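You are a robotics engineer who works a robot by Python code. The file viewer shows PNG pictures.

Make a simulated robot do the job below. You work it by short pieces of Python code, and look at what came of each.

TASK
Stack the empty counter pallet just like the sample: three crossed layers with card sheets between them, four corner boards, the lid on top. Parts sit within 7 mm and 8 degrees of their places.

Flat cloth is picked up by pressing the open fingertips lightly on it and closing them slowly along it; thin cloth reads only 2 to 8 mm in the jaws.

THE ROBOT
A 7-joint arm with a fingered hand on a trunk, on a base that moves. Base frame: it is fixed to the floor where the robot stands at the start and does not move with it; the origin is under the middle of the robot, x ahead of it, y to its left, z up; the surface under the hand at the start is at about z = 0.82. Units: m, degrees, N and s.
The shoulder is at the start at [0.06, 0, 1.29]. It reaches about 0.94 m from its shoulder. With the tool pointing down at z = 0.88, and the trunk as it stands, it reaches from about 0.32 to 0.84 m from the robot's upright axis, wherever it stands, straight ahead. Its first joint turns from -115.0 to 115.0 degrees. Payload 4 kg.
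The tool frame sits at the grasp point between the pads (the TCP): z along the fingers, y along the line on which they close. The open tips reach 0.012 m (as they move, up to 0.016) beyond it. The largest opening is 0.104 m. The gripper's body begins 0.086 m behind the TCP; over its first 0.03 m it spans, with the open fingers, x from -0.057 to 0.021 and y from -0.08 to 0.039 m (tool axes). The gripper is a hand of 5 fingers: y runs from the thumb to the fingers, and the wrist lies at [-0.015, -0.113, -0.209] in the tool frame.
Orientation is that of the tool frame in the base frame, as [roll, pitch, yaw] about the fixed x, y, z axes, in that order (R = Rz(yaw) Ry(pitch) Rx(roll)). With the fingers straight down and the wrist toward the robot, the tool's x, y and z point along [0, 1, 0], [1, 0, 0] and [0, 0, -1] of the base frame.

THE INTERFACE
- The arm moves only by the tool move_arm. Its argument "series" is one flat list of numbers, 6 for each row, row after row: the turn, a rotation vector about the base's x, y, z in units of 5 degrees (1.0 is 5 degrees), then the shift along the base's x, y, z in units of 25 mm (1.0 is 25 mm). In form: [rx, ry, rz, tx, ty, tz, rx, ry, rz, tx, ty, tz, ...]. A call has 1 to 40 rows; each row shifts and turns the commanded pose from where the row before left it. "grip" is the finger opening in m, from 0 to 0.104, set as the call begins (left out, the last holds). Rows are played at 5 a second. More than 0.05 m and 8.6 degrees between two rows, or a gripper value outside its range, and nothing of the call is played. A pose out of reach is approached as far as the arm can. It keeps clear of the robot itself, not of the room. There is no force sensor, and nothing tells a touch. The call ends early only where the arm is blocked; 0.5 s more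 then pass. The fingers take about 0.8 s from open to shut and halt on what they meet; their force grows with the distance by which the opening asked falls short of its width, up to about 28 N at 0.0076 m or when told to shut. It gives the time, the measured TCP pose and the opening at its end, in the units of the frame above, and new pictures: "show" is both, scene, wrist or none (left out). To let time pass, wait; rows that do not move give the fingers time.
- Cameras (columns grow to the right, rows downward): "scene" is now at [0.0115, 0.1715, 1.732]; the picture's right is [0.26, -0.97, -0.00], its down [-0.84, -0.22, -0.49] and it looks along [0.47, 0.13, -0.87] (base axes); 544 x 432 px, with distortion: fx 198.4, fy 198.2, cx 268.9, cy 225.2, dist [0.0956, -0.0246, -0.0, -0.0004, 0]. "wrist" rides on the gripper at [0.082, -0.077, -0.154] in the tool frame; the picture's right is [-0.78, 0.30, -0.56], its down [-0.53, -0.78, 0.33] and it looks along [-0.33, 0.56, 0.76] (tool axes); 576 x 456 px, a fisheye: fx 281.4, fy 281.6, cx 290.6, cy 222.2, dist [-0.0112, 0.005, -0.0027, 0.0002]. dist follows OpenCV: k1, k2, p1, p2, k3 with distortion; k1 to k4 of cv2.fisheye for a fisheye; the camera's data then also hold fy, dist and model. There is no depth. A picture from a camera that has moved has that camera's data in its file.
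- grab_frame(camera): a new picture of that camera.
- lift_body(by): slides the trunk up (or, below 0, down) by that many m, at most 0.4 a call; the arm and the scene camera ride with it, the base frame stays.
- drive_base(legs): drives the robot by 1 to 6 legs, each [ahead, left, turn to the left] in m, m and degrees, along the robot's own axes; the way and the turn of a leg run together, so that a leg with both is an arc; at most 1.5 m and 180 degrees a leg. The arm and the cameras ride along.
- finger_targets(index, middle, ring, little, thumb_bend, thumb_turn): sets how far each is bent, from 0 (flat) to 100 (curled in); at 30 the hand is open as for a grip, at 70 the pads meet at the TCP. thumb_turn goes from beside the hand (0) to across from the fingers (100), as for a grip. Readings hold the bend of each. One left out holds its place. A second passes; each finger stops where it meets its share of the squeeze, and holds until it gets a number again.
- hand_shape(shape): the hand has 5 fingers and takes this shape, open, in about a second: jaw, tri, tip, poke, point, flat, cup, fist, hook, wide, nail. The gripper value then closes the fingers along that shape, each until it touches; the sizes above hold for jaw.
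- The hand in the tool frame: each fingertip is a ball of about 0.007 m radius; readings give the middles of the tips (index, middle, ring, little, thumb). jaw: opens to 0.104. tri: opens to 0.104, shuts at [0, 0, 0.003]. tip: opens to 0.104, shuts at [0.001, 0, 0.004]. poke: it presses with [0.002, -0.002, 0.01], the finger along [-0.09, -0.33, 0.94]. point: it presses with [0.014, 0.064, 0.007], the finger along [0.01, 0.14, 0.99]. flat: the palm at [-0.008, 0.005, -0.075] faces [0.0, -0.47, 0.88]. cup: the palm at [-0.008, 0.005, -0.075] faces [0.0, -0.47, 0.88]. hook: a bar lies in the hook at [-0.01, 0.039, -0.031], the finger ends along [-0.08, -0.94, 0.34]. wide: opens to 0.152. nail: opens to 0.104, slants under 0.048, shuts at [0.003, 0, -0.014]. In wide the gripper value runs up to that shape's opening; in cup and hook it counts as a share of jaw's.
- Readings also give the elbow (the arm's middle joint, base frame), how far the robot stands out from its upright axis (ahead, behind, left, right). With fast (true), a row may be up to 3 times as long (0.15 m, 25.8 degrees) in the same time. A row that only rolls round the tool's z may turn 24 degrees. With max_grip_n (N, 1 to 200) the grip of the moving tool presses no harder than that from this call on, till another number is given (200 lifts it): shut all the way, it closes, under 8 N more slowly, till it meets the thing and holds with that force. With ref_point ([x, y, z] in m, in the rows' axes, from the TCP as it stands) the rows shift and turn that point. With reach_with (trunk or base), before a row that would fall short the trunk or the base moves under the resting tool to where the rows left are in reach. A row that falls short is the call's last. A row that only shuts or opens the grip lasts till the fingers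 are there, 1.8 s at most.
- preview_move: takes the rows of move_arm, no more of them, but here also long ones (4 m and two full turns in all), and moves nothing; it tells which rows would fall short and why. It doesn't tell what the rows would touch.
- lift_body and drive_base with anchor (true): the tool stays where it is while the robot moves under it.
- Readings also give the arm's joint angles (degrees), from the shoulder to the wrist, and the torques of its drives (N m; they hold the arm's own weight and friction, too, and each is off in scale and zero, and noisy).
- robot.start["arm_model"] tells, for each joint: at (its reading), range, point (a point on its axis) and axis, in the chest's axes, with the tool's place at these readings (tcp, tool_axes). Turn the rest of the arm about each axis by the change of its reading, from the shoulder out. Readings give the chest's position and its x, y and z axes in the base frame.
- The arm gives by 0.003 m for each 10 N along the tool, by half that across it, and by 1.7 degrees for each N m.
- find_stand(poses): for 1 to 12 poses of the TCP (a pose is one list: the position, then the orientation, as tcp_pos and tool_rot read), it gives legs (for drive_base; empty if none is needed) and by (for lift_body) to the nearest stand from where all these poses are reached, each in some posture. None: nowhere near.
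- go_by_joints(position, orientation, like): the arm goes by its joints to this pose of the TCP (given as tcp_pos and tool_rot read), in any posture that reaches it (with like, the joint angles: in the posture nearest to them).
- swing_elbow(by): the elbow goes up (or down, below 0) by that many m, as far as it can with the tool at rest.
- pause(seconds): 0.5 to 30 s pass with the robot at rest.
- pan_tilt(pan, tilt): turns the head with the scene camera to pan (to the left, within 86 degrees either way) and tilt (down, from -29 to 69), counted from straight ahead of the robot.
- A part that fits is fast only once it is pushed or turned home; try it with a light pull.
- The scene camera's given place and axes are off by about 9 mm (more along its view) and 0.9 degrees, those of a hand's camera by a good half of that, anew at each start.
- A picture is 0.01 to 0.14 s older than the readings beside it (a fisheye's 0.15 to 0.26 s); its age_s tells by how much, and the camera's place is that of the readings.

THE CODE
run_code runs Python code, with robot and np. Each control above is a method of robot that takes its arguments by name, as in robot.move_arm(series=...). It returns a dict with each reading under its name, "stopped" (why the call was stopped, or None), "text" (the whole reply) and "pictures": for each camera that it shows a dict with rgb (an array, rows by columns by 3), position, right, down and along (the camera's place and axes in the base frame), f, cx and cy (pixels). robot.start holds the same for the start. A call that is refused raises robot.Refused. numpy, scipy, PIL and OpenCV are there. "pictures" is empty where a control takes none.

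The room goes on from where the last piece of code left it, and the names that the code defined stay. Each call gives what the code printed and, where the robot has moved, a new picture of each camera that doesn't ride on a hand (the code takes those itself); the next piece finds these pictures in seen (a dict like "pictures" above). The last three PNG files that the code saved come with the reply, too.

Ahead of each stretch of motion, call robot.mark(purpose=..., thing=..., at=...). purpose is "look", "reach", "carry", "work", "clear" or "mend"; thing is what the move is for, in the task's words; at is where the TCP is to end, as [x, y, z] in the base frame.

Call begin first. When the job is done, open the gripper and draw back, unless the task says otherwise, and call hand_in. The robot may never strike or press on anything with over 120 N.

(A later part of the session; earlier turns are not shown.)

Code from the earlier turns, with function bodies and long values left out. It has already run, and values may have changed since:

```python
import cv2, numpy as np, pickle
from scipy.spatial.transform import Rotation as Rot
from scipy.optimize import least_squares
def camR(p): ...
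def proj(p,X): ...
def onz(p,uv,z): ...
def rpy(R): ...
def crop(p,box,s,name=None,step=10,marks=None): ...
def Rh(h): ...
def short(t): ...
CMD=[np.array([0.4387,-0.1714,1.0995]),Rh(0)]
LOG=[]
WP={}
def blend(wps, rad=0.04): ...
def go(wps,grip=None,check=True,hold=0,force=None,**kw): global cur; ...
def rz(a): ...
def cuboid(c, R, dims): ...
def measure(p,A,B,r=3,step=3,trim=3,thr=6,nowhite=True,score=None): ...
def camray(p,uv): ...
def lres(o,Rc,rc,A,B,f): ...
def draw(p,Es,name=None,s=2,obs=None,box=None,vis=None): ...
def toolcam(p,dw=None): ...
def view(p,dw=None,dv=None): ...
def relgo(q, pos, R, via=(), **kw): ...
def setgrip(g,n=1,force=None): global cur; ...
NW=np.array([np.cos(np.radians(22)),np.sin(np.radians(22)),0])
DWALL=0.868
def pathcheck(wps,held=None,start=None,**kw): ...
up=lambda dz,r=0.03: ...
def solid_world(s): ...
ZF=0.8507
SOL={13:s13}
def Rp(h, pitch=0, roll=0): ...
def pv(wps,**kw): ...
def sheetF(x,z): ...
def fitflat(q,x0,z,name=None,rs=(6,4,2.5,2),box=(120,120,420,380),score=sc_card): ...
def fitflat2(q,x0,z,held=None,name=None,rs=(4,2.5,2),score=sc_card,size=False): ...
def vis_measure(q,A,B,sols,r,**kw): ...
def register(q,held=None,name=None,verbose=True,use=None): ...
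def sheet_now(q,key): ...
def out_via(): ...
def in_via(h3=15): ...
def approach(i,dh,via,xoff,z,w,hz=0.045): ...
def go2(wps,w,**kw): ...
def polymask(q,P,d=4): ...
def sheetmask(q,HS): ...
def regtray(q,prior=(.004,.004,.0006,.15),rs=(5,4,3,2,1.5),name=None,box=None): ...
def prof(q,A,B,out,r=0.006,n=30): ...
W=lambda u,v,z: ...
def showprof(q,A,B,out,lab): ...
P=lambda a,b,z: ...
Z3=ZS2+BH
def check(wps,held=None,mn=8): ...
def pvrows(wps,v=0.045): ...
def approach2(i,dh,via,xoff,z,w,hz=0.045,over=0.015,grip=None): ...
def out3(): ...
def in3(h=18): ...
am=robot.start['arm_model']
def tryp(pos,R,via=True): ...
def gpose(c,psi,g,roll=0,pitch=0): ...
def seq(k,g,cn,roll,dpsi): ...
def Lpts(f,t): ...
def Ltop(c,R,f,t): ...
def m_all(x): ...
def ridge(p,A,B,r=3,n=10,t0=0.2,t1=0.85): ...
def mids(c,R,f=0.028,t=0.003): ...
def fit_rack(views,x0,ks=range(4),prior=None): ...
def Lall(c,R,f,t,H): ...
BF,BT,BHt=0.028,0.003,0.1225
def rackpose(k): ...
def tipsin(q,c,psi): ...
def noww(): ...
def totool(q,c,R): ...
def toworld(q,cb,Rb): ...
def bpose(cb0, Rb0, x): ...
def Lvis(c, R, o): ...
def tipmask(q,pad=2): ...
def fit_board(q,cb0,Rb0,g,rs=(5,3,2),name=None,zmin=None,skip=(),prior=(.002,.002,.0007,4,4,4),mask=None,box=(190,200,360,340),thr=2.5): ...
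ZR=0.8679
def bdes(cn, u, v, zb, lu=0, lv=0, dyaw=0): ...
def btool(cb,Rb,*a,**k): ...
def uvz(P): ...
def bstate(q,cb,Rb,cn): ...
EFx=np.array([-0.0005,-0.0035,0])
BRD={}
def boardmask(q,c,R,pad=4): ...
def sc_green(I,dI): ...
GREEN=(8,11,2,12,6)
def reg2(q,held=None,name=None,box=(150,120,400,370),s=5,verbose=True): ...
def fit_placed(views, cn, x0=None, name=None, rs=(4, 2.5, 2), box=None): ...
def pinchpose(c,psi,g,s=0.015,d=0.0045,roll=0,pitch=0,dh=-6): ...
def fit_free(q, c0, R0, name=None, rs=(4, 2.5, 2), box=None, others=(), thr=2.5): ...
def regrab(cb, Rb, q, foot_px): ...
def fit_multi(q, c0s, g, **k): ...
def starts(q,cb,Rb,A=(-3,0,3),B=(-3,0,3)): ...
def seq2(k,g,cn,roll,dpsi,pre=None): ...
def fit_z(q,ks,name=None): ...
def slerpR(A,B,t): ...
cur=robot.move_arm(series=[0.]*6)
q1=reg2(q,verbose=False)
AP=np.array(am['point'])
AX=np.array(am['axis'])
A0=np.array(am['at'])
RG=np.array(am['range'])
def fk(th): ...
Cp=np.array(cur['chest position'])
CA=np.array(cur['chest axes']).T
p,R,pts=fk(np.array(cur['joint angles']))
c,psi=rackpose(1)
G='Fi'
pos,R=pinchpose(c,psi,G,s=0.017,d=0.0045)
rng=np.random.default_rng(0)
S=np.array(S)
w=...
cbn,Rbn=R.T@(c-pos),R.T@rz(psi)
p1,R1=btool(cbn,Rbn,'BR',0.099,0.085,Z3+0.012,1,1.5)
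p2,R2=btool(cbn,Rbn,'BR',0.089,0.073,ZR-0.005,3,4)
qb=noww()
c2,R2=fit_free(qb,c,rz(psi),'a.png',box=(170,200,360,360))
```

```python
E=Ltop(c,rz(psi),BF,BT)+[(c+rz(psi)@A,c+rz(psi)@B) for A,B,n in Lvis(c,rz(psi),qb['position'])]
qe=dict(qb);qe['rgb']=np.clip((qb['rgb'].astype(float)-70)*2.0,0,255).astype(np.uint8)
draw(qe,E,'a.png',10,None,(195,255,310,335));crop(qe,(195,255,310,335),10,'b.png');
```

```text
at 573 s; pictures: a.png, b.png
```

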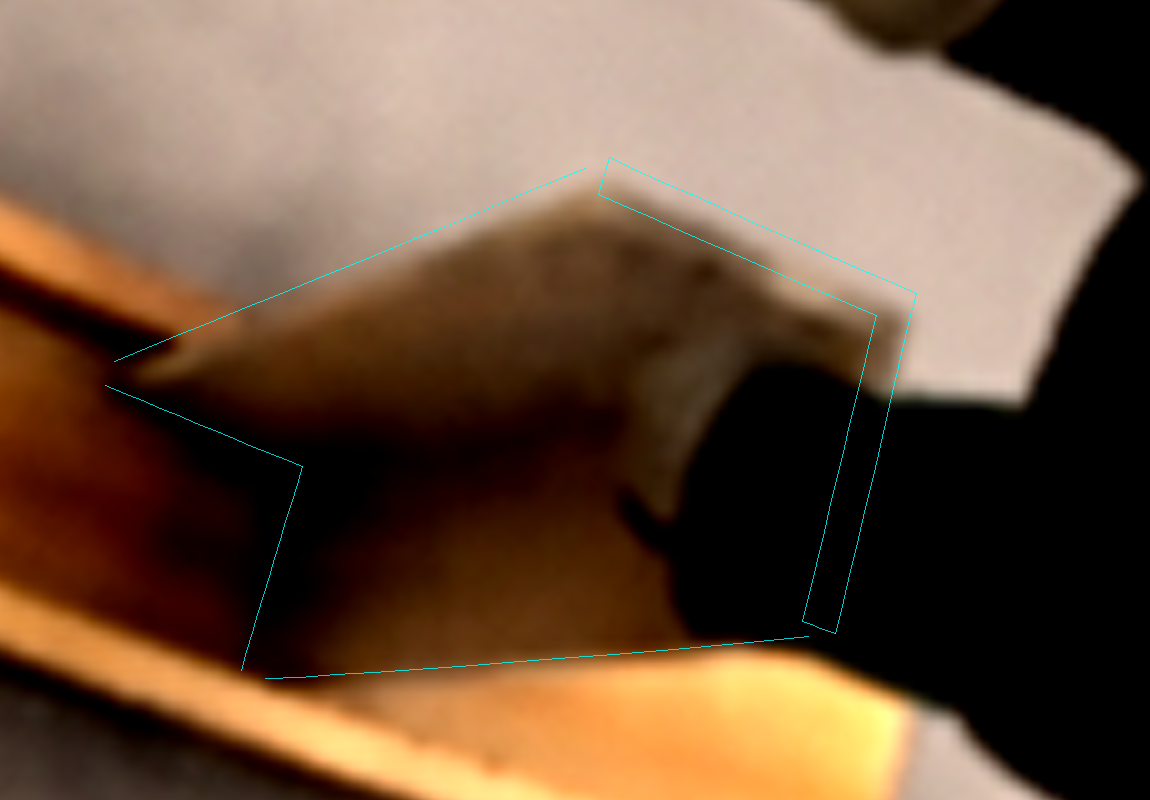

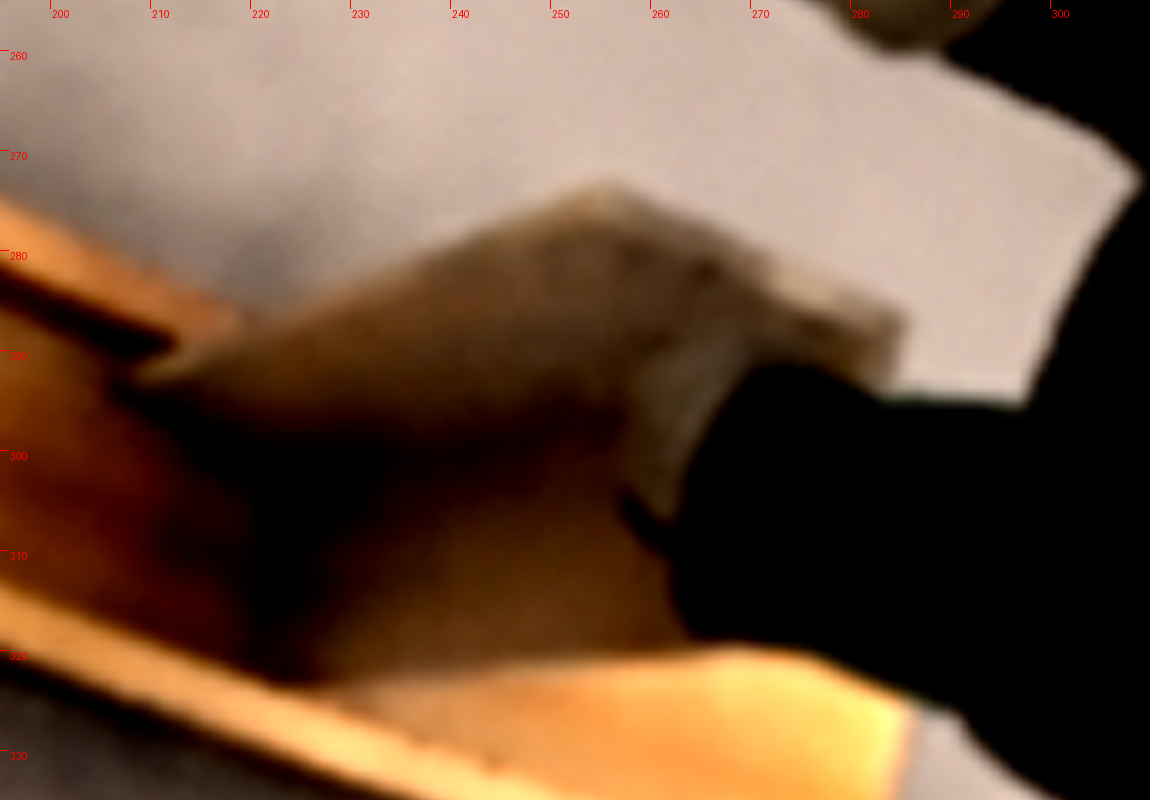

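```python
P0=onz(qb,np.array([285.7,286.0]),0.948);P1=onz(qb,np.array([255.8,272.5]),0.948);print((P0-c)@rz(psi)*1000,(P1-c)@rz(psi)*1000)
c=c+rz(psi)@[0,0.0012,0];pos,R=pinchpose(c,psi,G,s=0.016,d=0.0047)
relgo(qb,pos,R,via=[(pos+[0,0,0.014],R,0.004)],v=0.01,v0=0.006,v1=0.004,hold=2)
q=noww();print(tipsin(q,c,psi))
E=Ltop(c,rz(psi),BF,BT)+[(c+rz(psi)@A,c+rz(psi)@B) for A,B,n in Lvis(c,rz(psi),q['position'])]
qe=dict(q);qe['rgb']=np.clip((q['rgb'].astype(float)-40)*1.6,0,255).astype(np.uint8)
draw(qe,E,'a.png',10,None,(195,240,320,335));
```

```text
[ 0.4249  1.5642 -0.0392] [27.722   1.2703 -0.0392]
t 574.0 tcp [ 0.3563 -0.1533  0.9465] err mm [ 0.8 -2.9 -1.4] rot err [ 0.02  0.78 -0.22] w 0.0228 stopped None
[[ 12.  -20.7  -5.2]
 [ 17.1  18.5  -5.1]]
at 574 s; pictures: scene, a.png
```

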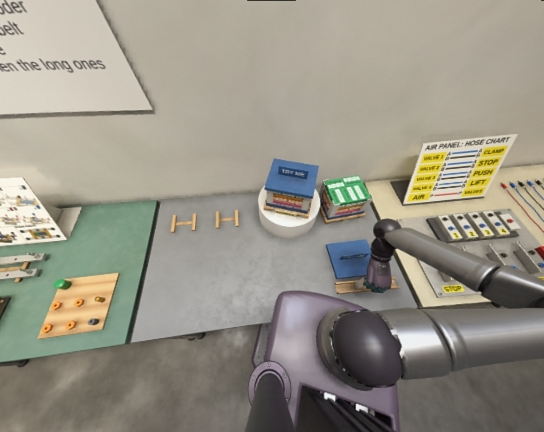

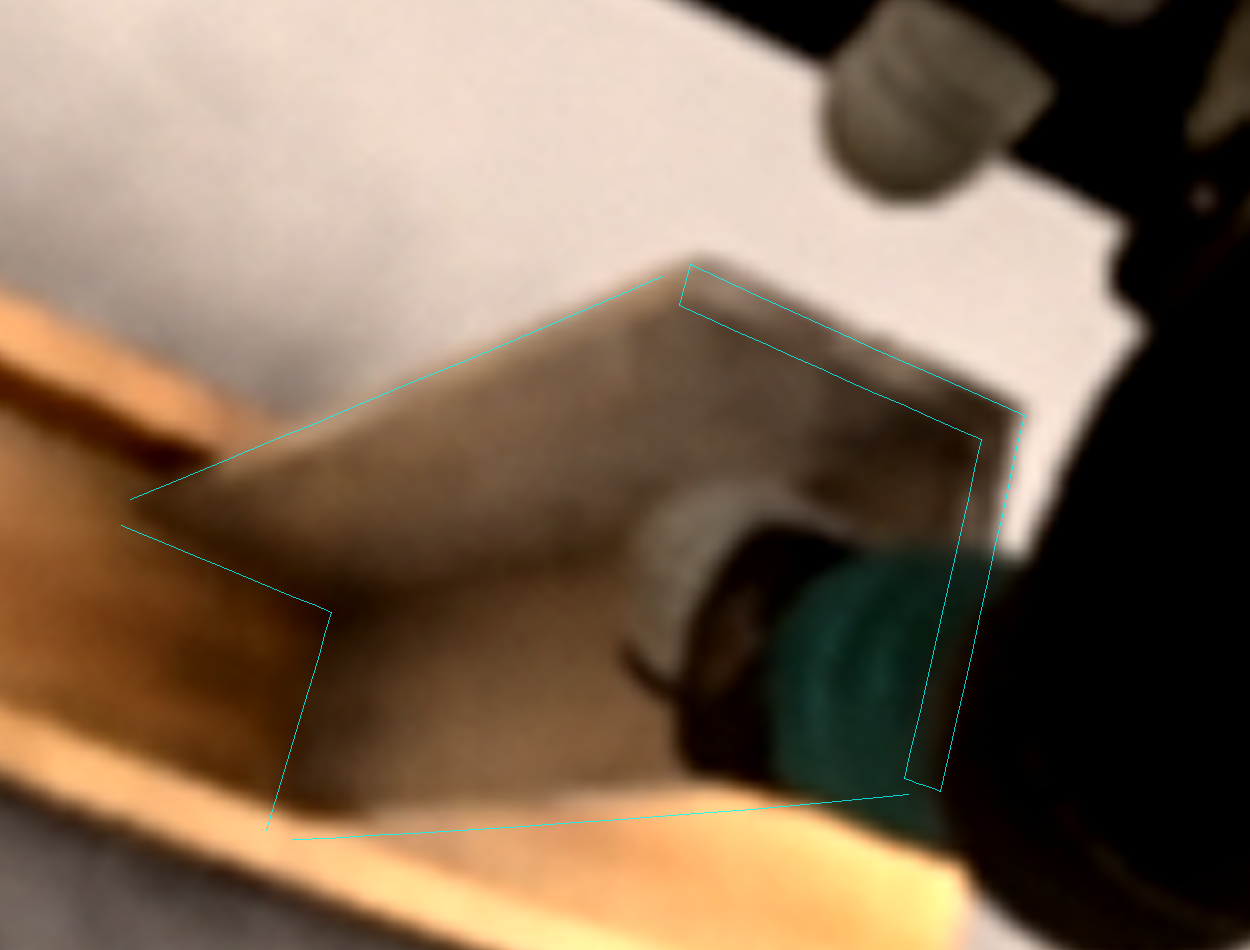

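```python
c=c+rz(psi)@[0,-0.0009,0]
go([(CMD[0]+[0,0,0.0015],CMD[1])],v=0.002,v0=0.002,v1=0.002,hold=1)
q=noww();print(tipsin(q,c,psi))
assert tipsin(q,c,psi)[:,2].max()<-2.8
setgrip(0.0,n=1,force=6);qg=noww();print(tipsin(qg,c,psi))
robot.mark(purpose='carry',thing='corner board',at=[float(a) for a in W(-0.076,0.075,0.985)])
go([up(0.05,0.02),(CMD[0]+[0.085,0.02,0.1],CMD[1])],v=0.02,v0=0.005,v1=0.008,hold=3)
q=noww();print(q['tips'][[0,4]])
cb,Rb=totool(qg,c,rz(psi))
cb,Rb=fit_multi(q,starts(q,cb,Rb,(-2,0,2,5),(-1,1)),G,rs=(4,2.5),prior=(.0015,.0015,.0007,4,4,5))
cb,Rb=fit_board(q,cb,Rb,G,name='a.png',rs=(2.5,2),box=(190,220,360,360));print(np.round(Rot.from_matrix(rz(psi).T@q['tR']@Rb).as_rotvec(degrees=True),2))
```

```text
t 574.5 tcp [ 0.3549 -0.154   0.9485] err mm [-0.6 -3.6 -0.9] rot err [ 0.02  0.78 -0.22] w 0.0228 stopped None
[[ 12.5 -20.5  -4. ]
 [ 17.6  18.7  -3.8]]
t 576.0 tcp [ 0.355  -0.1541  0.9485] err mm [-0.5 -3.7 -0.9] rot err [ 0.02  0.78 -0.22] w 0.0 stopped None
[68.0, 95.0, 97.0, 99.0, 70.0, 100.0] [[0.0019, 0.007, 0.0048], [-0.0078, -0.0051, -0.0513], [-0.0232, -0.0068, -0.0592], [-0.036, -0.0075, -0.0649], [0.0005, -0.0069, 0.0027]]
[[15.4 -8.2 -4.9]
 [15.4  5.8 -2.9]]
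t 578.6 tcp [ 0.4406 -0.1323  1.0495] err mm [ 0.1 -1.9  0.1] rot err [ 0.02  0.78 -0.22] w 0.0 stopped None
[[ 0.0023  0.0051  0.0051]
 [ 0.     -0.008   0.0036]]
fit [ 0.31 -0.41  0.2  -0.18  0.24 -0.26] pinch at [17.8  3.8 -6.2] v1:22/-0.3 b2:7/-0.0 b3:7/0.0 v5:27/0.3
[ 4.8  -1.91  3.95]
at 579 s; pictures: scene, a.png
```

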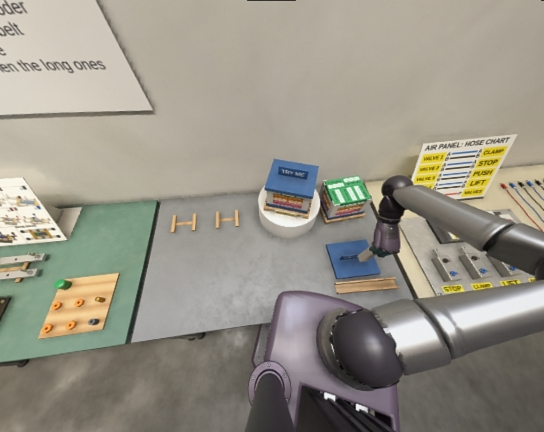

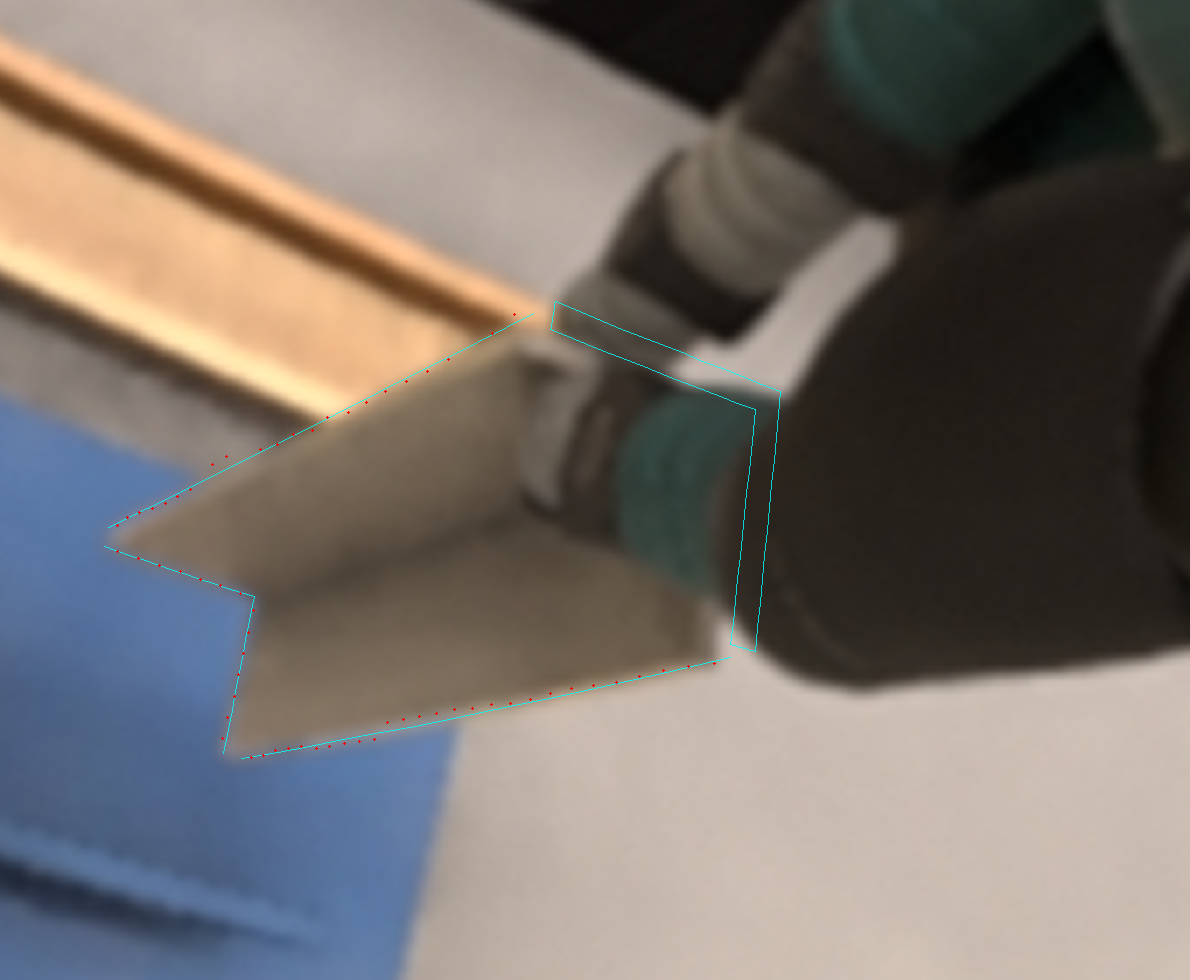

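```python
def fit_pinch(q,Rb0,loc,name=None,rs=(4,2.5,2),skip=(),zmin=None,sl=(.0007,.0005,.0005),sr=(4,4,4),box=(190,220,360,360),mask=None,tops=(),thr=2.5):
    # the board turns about the middle between the tips; loc is that point in the board's frame
    t=toolcam(q);t['mask']=tipmask(q,0) if mask is None else tipmask(q,0)*mask;mid=q['tips'][[0,4]].mean(0);x=np.zeros(6);P=Lpts(BF,BT)
    def pose(y):
        R=Rb0@Rot.from_rotvec(y[3:],degrees=True).as_matrix();return mid-R@(loc+y[:3]),R
    for r in rs:
        c,R=pose(x);obs=[]
        E=Lvis(c,R,t['position'])+[(np.r_[P[i],0],np.r_[P[(i+1)%6],0],'T%d'%i) for i in tops]
        for A,B,n in E:
            if n in skip: continue
            if zmin is not None and n[0]=='v': B=np.r_[B[:2],max(B[2],zmin)]
            uv=measure(t,c+R@A,c+R@B,r=r,step=2,trim=1.5,thr=thr,nowhite=False)
            if len(uv)>1: obs.append((t,n,camray(t,uv),uv,A,B))
        def res(y):
            c,R=pose(y);return [lres(t['position'],camR(t),rc,c+R@A,c+R@B,t['f']) for _,n,rc,uv,A,B in obs]
        def f(y):
            c2=max(0.4,r/3)**2
            return np.concatenate([np.sign(e)*np.sqrt(c2*np.log1p(e*e/c2))/0.35/np.sqrt(max(1,len(e)/3)) for e in res(y)]+[y/np.r_[sl,sr]])
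        x=least_squares(f,x,x_scale=[.001]*3+[1]*3).x
    c,R=pose(x);print('fit',np.round(x[3:],2),'pinch at',np.round((loc+x[:3])*1000,1),' '.join('%s:%d/%.1f'%(o[1],len(e),np.median(e)) for o,e in zip(obs,res(x))))
    if name: draw(t,Ltop(c,R,BF,BT)+[(c+R@A,c+R@B) for A,B,n in Lvis(c,R,t['position'])],name,7,obs,box)
    return c,R
LOC=np.array([0.0152,0.0015,-0.0040])
cb,Rb=fit_pinch(q,Rb,LOC,'a.png',tops=(5,));print(np.round(Rot.from_matrix(rz(psi).T@q['tR']@Rb).as_rotvec(degrees=True),2))
```

```text
fit [-1.28  1.5   0.28] pinch at [15.4  1.7 -4. ] v1:27/-0.2 b2:9/0.0 b3:9/0.0 v5:31/1.3
[ 3.46 -0.46  4.27]
at 579 s; pictures: a.png
```

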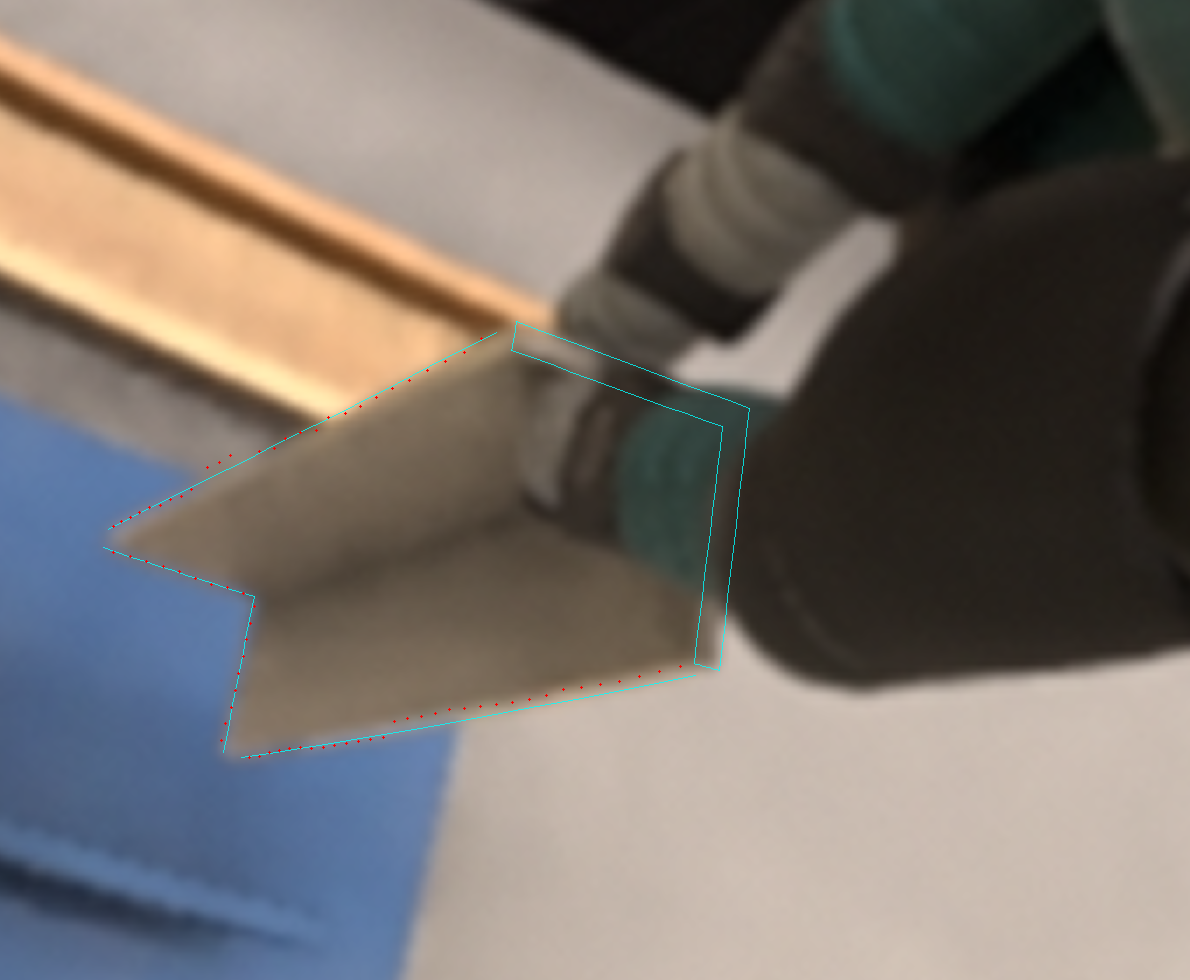

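```python
p1,R1=btool(cb,Rb,'BR',0.0913+0.007,0.0767+0.006,Z3+0.010,1.5,1.5);print(p1,np.round(rpy(R1),1))
w=[(np.array([0.56,-0.125,1.115]),Rh(130),0.05),(np.array([0.72,-0.11,1.125]),Rp(55,2),0.05),(p1-EFx+[-0.02,-0.008,0.014],R1,0.015),(p1-EFx,R1)]
d=blend([tuple(CMD)]+w);foot=np.array([p+R@(cb-Rb[:,2]*BHt) for p,R in d]);U=uvz(foot);print('min foot z over the stack',U[(abs(U[:,0])<0.13)&(U[:,1]>-0.12),2].min())
print(pathcheck(w),pvrows(w,0.035))
HPc=np.array([(0.02,0.055,-0.06),(0.003,0.055,-0.06),(-0.058,0.041,-0.06),(0.02,0.041,-0.11),(-0.058,0.041,-0.11),(0.01,0.047,-0.028)])
wallgap=lambda p,R:round(float((DWALL-(p+HPc@R.T)@NW).min())*1000,1)
print('knuckles to wall',wallgap(p1,R1))
go(w,v=0.035,v0=0.01,v1=0.006,acc=0.008,hold=3)
q=noww();cb,Rb=fit_pinch(q,Rb,LOC,'a.png',rs=(3,2));qr=reg2(q,(cb,Rb),'b.png',box=(30,130,380,450),s=4);bstate(qr,cb,Rb,'BR');
```

```text
[ 0.8912 -0.0709  1.1071] [177.9  -1.1 105.9]
min foot z over the stack 0.9838
{'boards': 92, 'sign': 154, 'sample': 153, 'ssign': 202, 'pedestal': 193, 'wall': -9} (33, 'every row is in reach | ')
knuckles to wall 13.8
t 587.1 tcp [ 0.8924 -0.0696  1.1067] err mm [ 0.7 -2.2 -0.4] rot err [-0.07 -0.53 -0.12] w 0.0 stopped None
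fit [ 0.62 -0.14 -2.43] pinch at [15.   1.9 -3.9] v1:26/-0.1 b2:9/0.1 b3:9/-0.0 v5:31/1.1
reg [-1.33  0.73  0.66 -0.05] b8:5/-0.3 b8:22/-0.3 b8:3/-0.2 b8:9/-0.1 b11:5/-0.5 b11:22/-0.0 b11:5/0.1 b11:22/-0.2 b2:5/0.3 b2:22/0.4 b2:5/0.1 b2:13/-0.2 b12:4/-0.1 b12:23/0.2 b12:5/0.4 b12:14/0.0 b6:4/-0.1 b6:22/-0.1 b6:4/0.3 b6:22/0.0 g8:16/-0.2 g8:7/0.3 g11:17/0.1 g2:8/0.3 g2:12/-0.7 g12:13/-0.1 g12:8/-0.3 g6:15/0.1 g6:25/-0.2
foot [ 99.4  83.2 983.7] ends [ 71.4  84.4 984.4] [ 98.2  55.2 984.6] top [ 102.3   86.8 1106.1] dyaw -2.5 tips z [1102.4 1102.8]
at 587 s; pictures: scene, a.png, b.png
```

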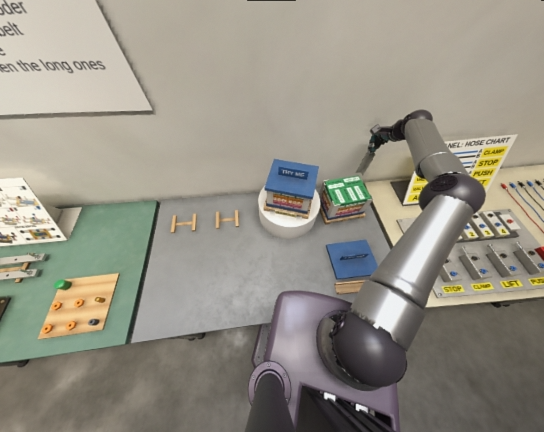

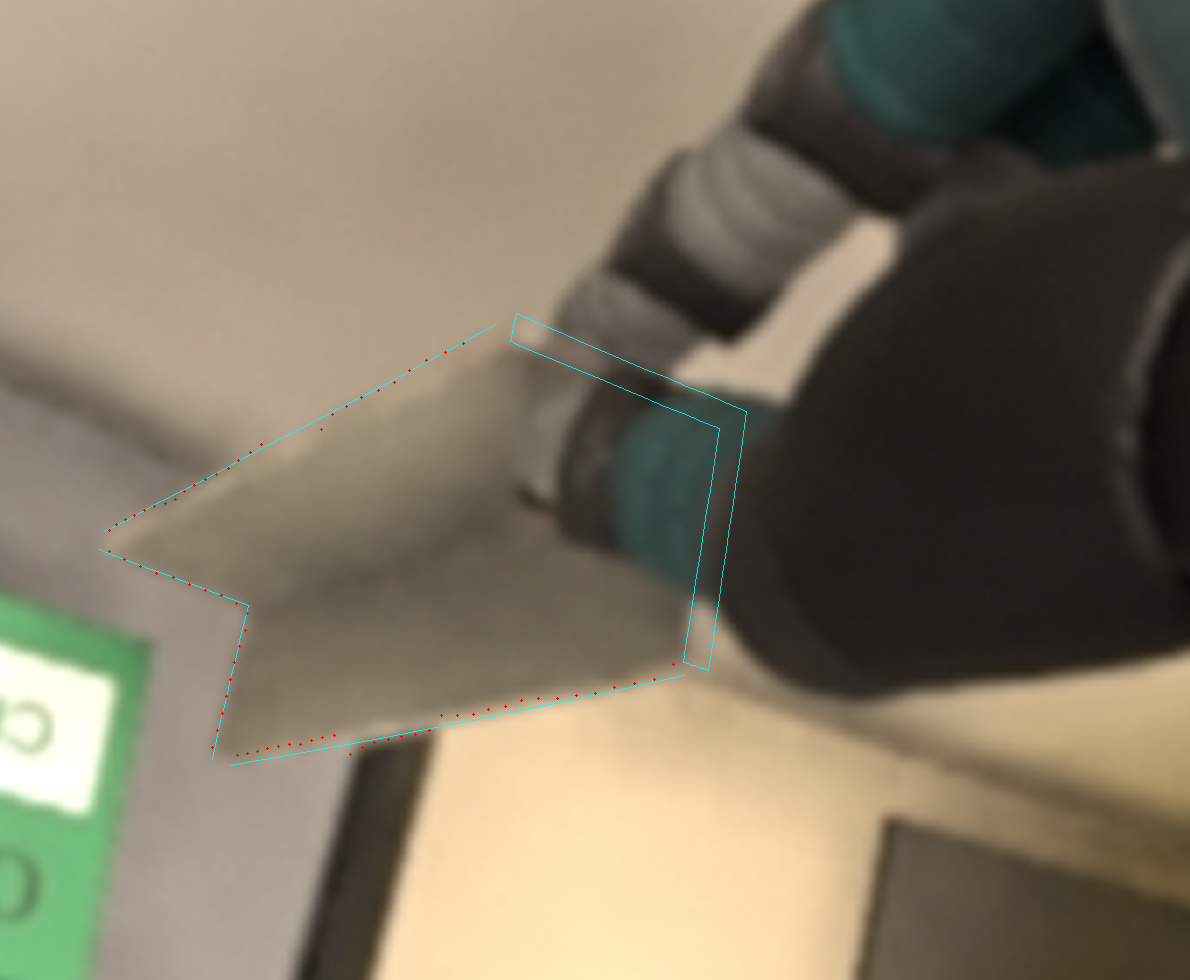

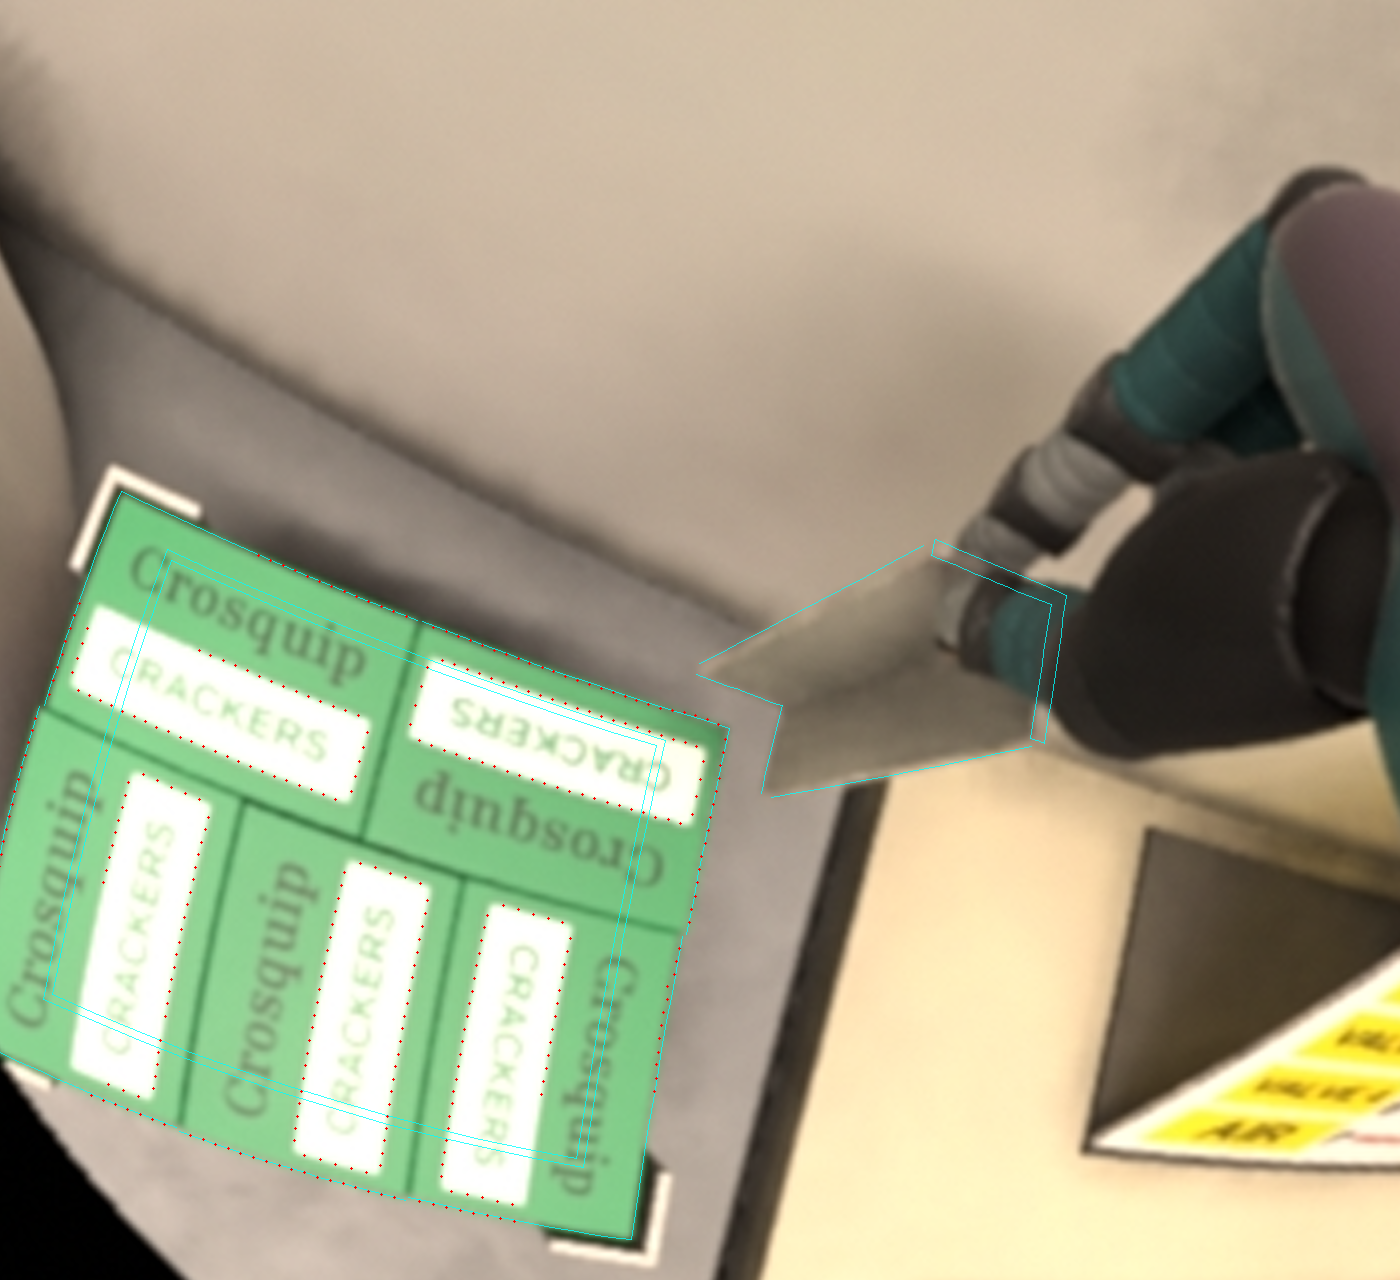

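```python
cbf,Rbf=cb,Rb
pa,Ra=btool(cb,Rb,'BR',0.0985,0.0830,ZR+0.008,1.8,2)
pb,Rb_=btool(cb,Rb,'BR',0.0960,0.0725,ZR+0.006,2.8,4.2)
print(wallgap(pa,Ra),wallgap(pb,Rb_))
relgo(qr,pb,Rb_,via=[(pa,Ra,0.004)],v=0.018,v0=0.008,v1=0.002,acc=0.003,hold=3)
q=noww();qr=reg2(q,(cb,Rb),'b.png',box=(190,200,360,350),s=7);bstate(qr,cb,Rb,'BR');print(q['tips'][[0,4]])
```

```text
13.4 16.8
t 589.9 tcp [ 0.8861 -0.0721  0.9961] err mm [-0.1 -2.4 -1.1] rot err [-0.23 -0.48 -0.16] w 0.0 stopped None
reg [-0.04  0.23  0.55 -0.01] b8:8/-0.0 b8:24/0.0 b8:15/-0.1 b11:9/-0.4 b11:34/0.2 b11:8/0.0 b11:35/0.0 b2:8/-0.1 b2:31/-0.0 b2:12/-0.5 b12:8/-0.1 b12:35/0.2 b12:8/0.3 b12:18/-0.2 b6:8/0.2 b6:21/-0.0 b6:24/0.3 g8:4/0.1 g11:10/0.3 g2:20/-0.2 g12:21/-0.1 g12:13/-0.3 g6:11/0.1 g6:25/0.2
foot [ 95.   72.4 872.9] ends [ 67.   72.5 874.2] [ 95.   44.5 875. ] top [100.7  81.6 994.9] dyaw -0.2 tips z [991.7 992.4]
[[ 0.0013  0.0053  0.0047]
 [-0.0005 -0.0078  0.004 ]]
at 590 s; pictures: scene, b.png
```

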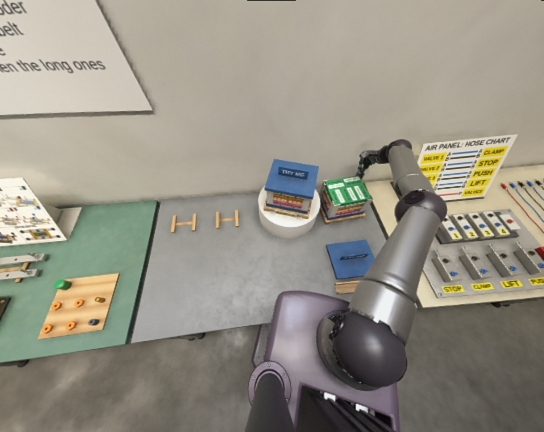

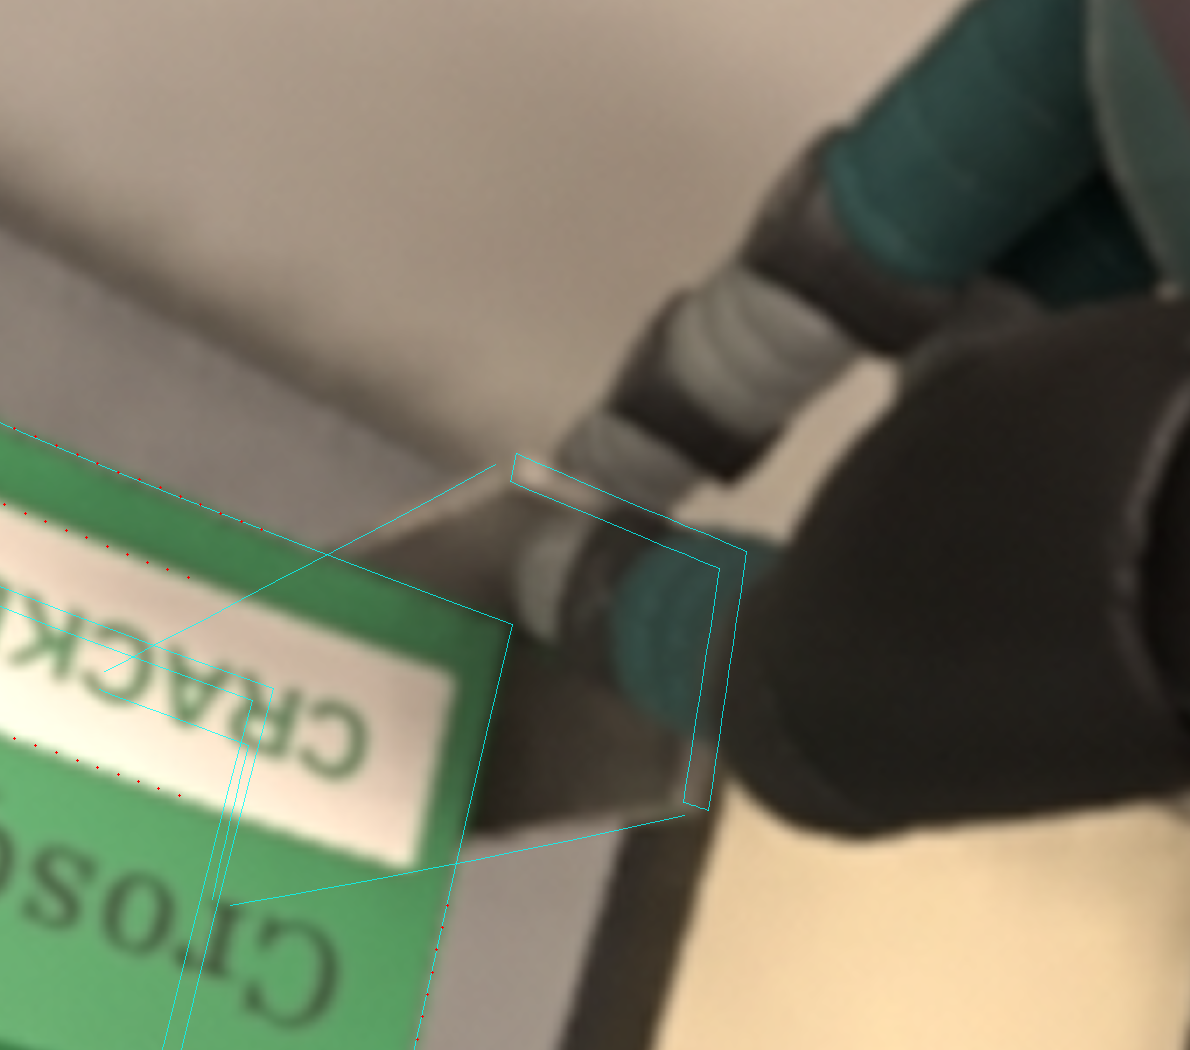

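```python
def greenmask(qr):
    m=np.zeros(qr['rgb'].shape[:2],np.uint8)
    for i in GREEN:
        c,R,D=solid_world(SOL[i]);P=np.concatenate([e[0]+(e[1]-e[0])*np.linspace(0,1,6)[:,None] for e in cuboid(c,R,D)[:4]])
        cv2.fillPoly(m,[np.round(proj(qr,P)).astype(np.int32)],1)
    return 1-cv2.dilate(m,np.ones((7,7)))
def hidfit(q,qr,Rb0):
    c,R=fit_pinch(q,Rb0,np.array([0.015,0.0018,-0.0039]),None,rs=(3,2,1.5),mask=greenmask(qr),skip=('b2','b3'),sr=(2,2,1.5),sl=(.0004,.0003,.0003))
    t=toolcam(q);qe=dict(t);qe['rgb']=np.clip((q['rgb'].astype(float)-25)*1.7,0,255).astype(np.uint8)
    P=Lpts(BF,BT);draw(qe,Ltop(c,R,BF,BT)+[(c+R@np.r_[p,0],c+R@np.r_[p,-0.06]) for p in P[[1,2,4,5]]],'a.png',14,None,(230,255,310,330));return c,R
cb,Rb=hidfit(q,qr,Rbf);bstate(qr,cb,Rb,'BR');
```

```text
fit [0.72 2.88 1.03] pinch at [14.9  2.1 -3.9] v1:5/-0.5 v5:4/0.4
foot [101.4  71.5 873.7] ends [ 73.4  71.  873.7] [101.8  43.6 876.2] top [100.9  82.2 995.8] dyaw 1.0 tips z [991.7 992.4]
at 590 s; pictures: a.png
```

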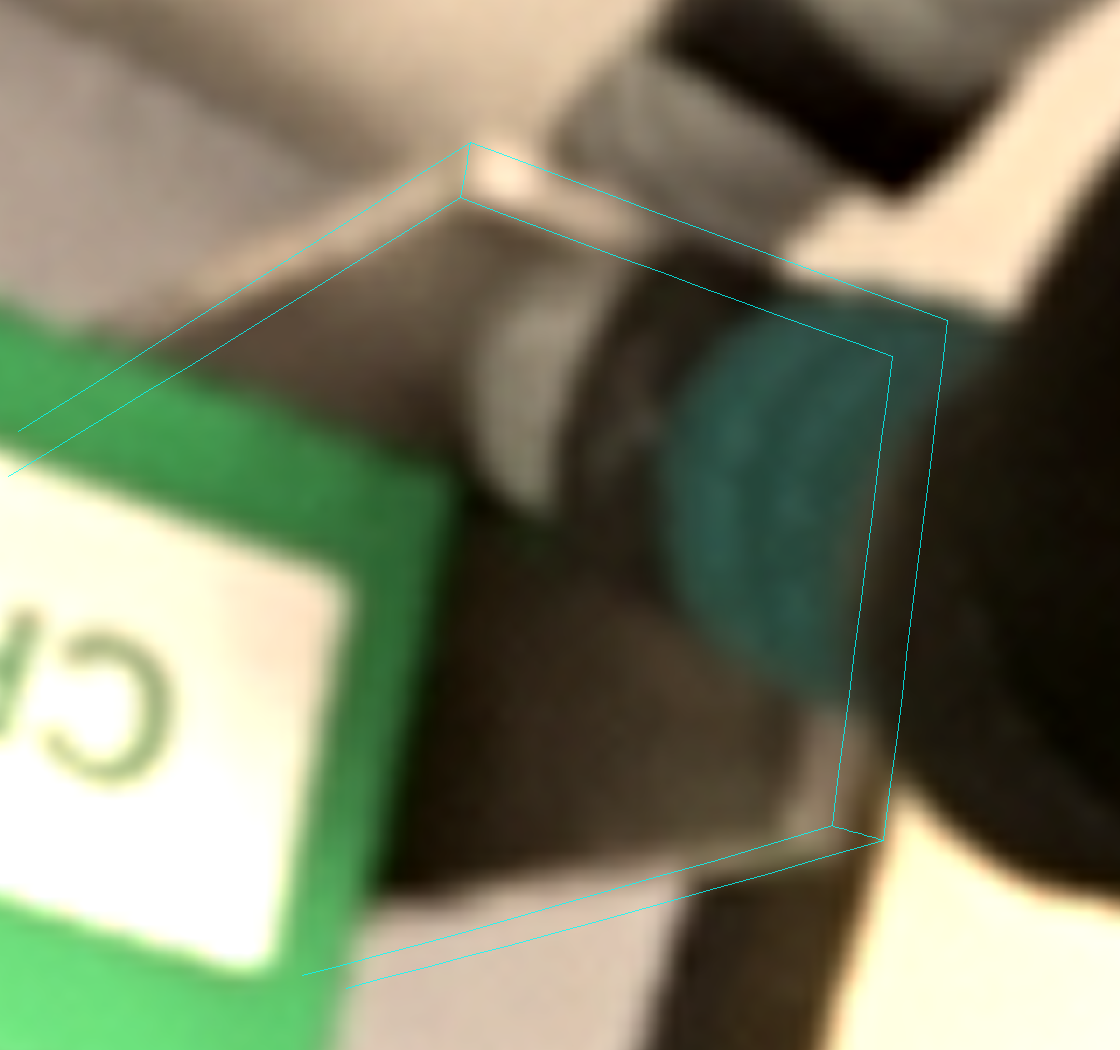

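```python
def hidfit(q,qr,Rb0,loc=np.array([0.015,0.0018,-0.0039]),name='a.png',rs=(5,3,2)):
    t=toolcam(q);t['mask']=tipmask(q,-3)*greenmask(qr);mid=q['tips'][[0,4]].mean(0);P=Lpts(BF,BT);x=np.zeros(6)
    def pose(y):
        R=Rb0@Rot.from_rotvec(y[3:],degrees=True).as_matrix();return mid-R@(loc+y[:3]),R
    E=[(np.r_[P[2],-0.002],np.r_[P[2],-0.05],'v2'),(np.r_[P[4],-0.002],np.r_[P[4],-0.05],'v4'),(np.array([BT,BF,0]),np.array([BT,0.018,0]),'T3'),(np.array([BF,BT,0]),np.array([0.021,BT,0]),'T2')]
    for r in rs:
        c,R=pose(x);obs=[]
        for A,B,n in E:
            a,b=proj(t,np.array([c+R@A,c+R@B]));tg=(b-a)/np.linalg.norm(b-a);nr=np.array([-tg[1],tg[0]])
            inside=proj(t,c+R@np.array([0.012,BT,-0.02]) if n in('v2','T2') else c+R@np.array([BT,0.012,-0.02]));sg=-np.sign(nr@(inside-a))
            uv=measure(t,c+R@A,c+R@B,r=r,step=1.5,trim=1,thr=3,nowhite=False,score=lambda I,dI:sg*dI.mean(2))
            if len(uv)>1: obs.append((t,n,camray(t,uv),uv,A,B))
        def res(y):
            c,R=pose(y);return [lres(t['position'],camR(t),rc,c+R@A,c+R@B,t['f']) for _,n,rc,uv,A,B in obs]
        f=lambda y:np.concatenate([np.sign(e)*np.sqrt(.5*np.log1p(e*e/.5))/0.3/np.sqrt(max(1,len(e)/4)) for e in res(y)]+[y/np.r_[.0005,.0004,.0004,3,3,2]])
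        s=least_squares(f,x,x_scale=[.001]*3+[1]*3);x=s.x
    c,R=pose(x);print('fit',np.round(x[3:],2),'sd',np.round(np.sqrt(np.diag(np.linalg.inv(s.jac.T@s.jac)))[3:],2),'pinch',np.round((loc+x[:3])*1000,1),' '.join('%s:%d/%.1f'%(o[1],len(e),np.median(e)) for o,e in zip(obs,res(x))))
    qe=dict(t);qe['rgb']=np.clip((q['rgb'].astype(float)-25)*1.7,0,255).astype(np.uint8);obs=[(qe,)+o[1:] for o in obs]
    if name: draw(qe,Ltop(c,R,BF,BT)+[(c+R@A,c+R@B) for A,B,n in E[:2]],name,14,obs,(230,255,310,330))
    return c,R
pprev=view(WP[list(WP)[-2]]);pprev['open']=False;pprev.pop('mask',None);pprevr=reg2(pprev,(cbf,Rbf),verbose=False)
c_,R_=hidfit(pprev,pprevr,Rbf,name='b.png');bstate(pprevr,c_,R_,'BR')
cb,Rb=hidfit(q,qr,Rbf);bstate(qr,cb,Rb,'BR');
```

```text
fit [-0.1   0.36 -2.32] sd [0.69 0.93 0.56] pinch [15.8  1.7 -4.2] v2:18/-0.1 v4:20/-0.1 T3:3/-0.1 T2:5/-0.1
foot [101.   82.4 984. ] ends [ 73.1  84.8 984.5] [ 98.6  54.5 984.9] top [ 103.1   85.9 1106.5] dyaw -4.8 tips z [1102.4 1102.8]
fit [-3.47  2.31 -2.39] sd [0.78 1.17 0.57] pinch [15.1  2.1 -3.7] v2:11/-0.3 v4:15/0.2 T3:3/-0.2 T2:5/-0.1
foot [100.7  79.  873.2] ends [ 72.7  80.3 873.3] [ 99.4  51.1 873.6] top [101.3  80.9 995.7] dyaw -2.5 tips z [991.7 992.4]
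at 590 s; pictures: b.png, a.png
```

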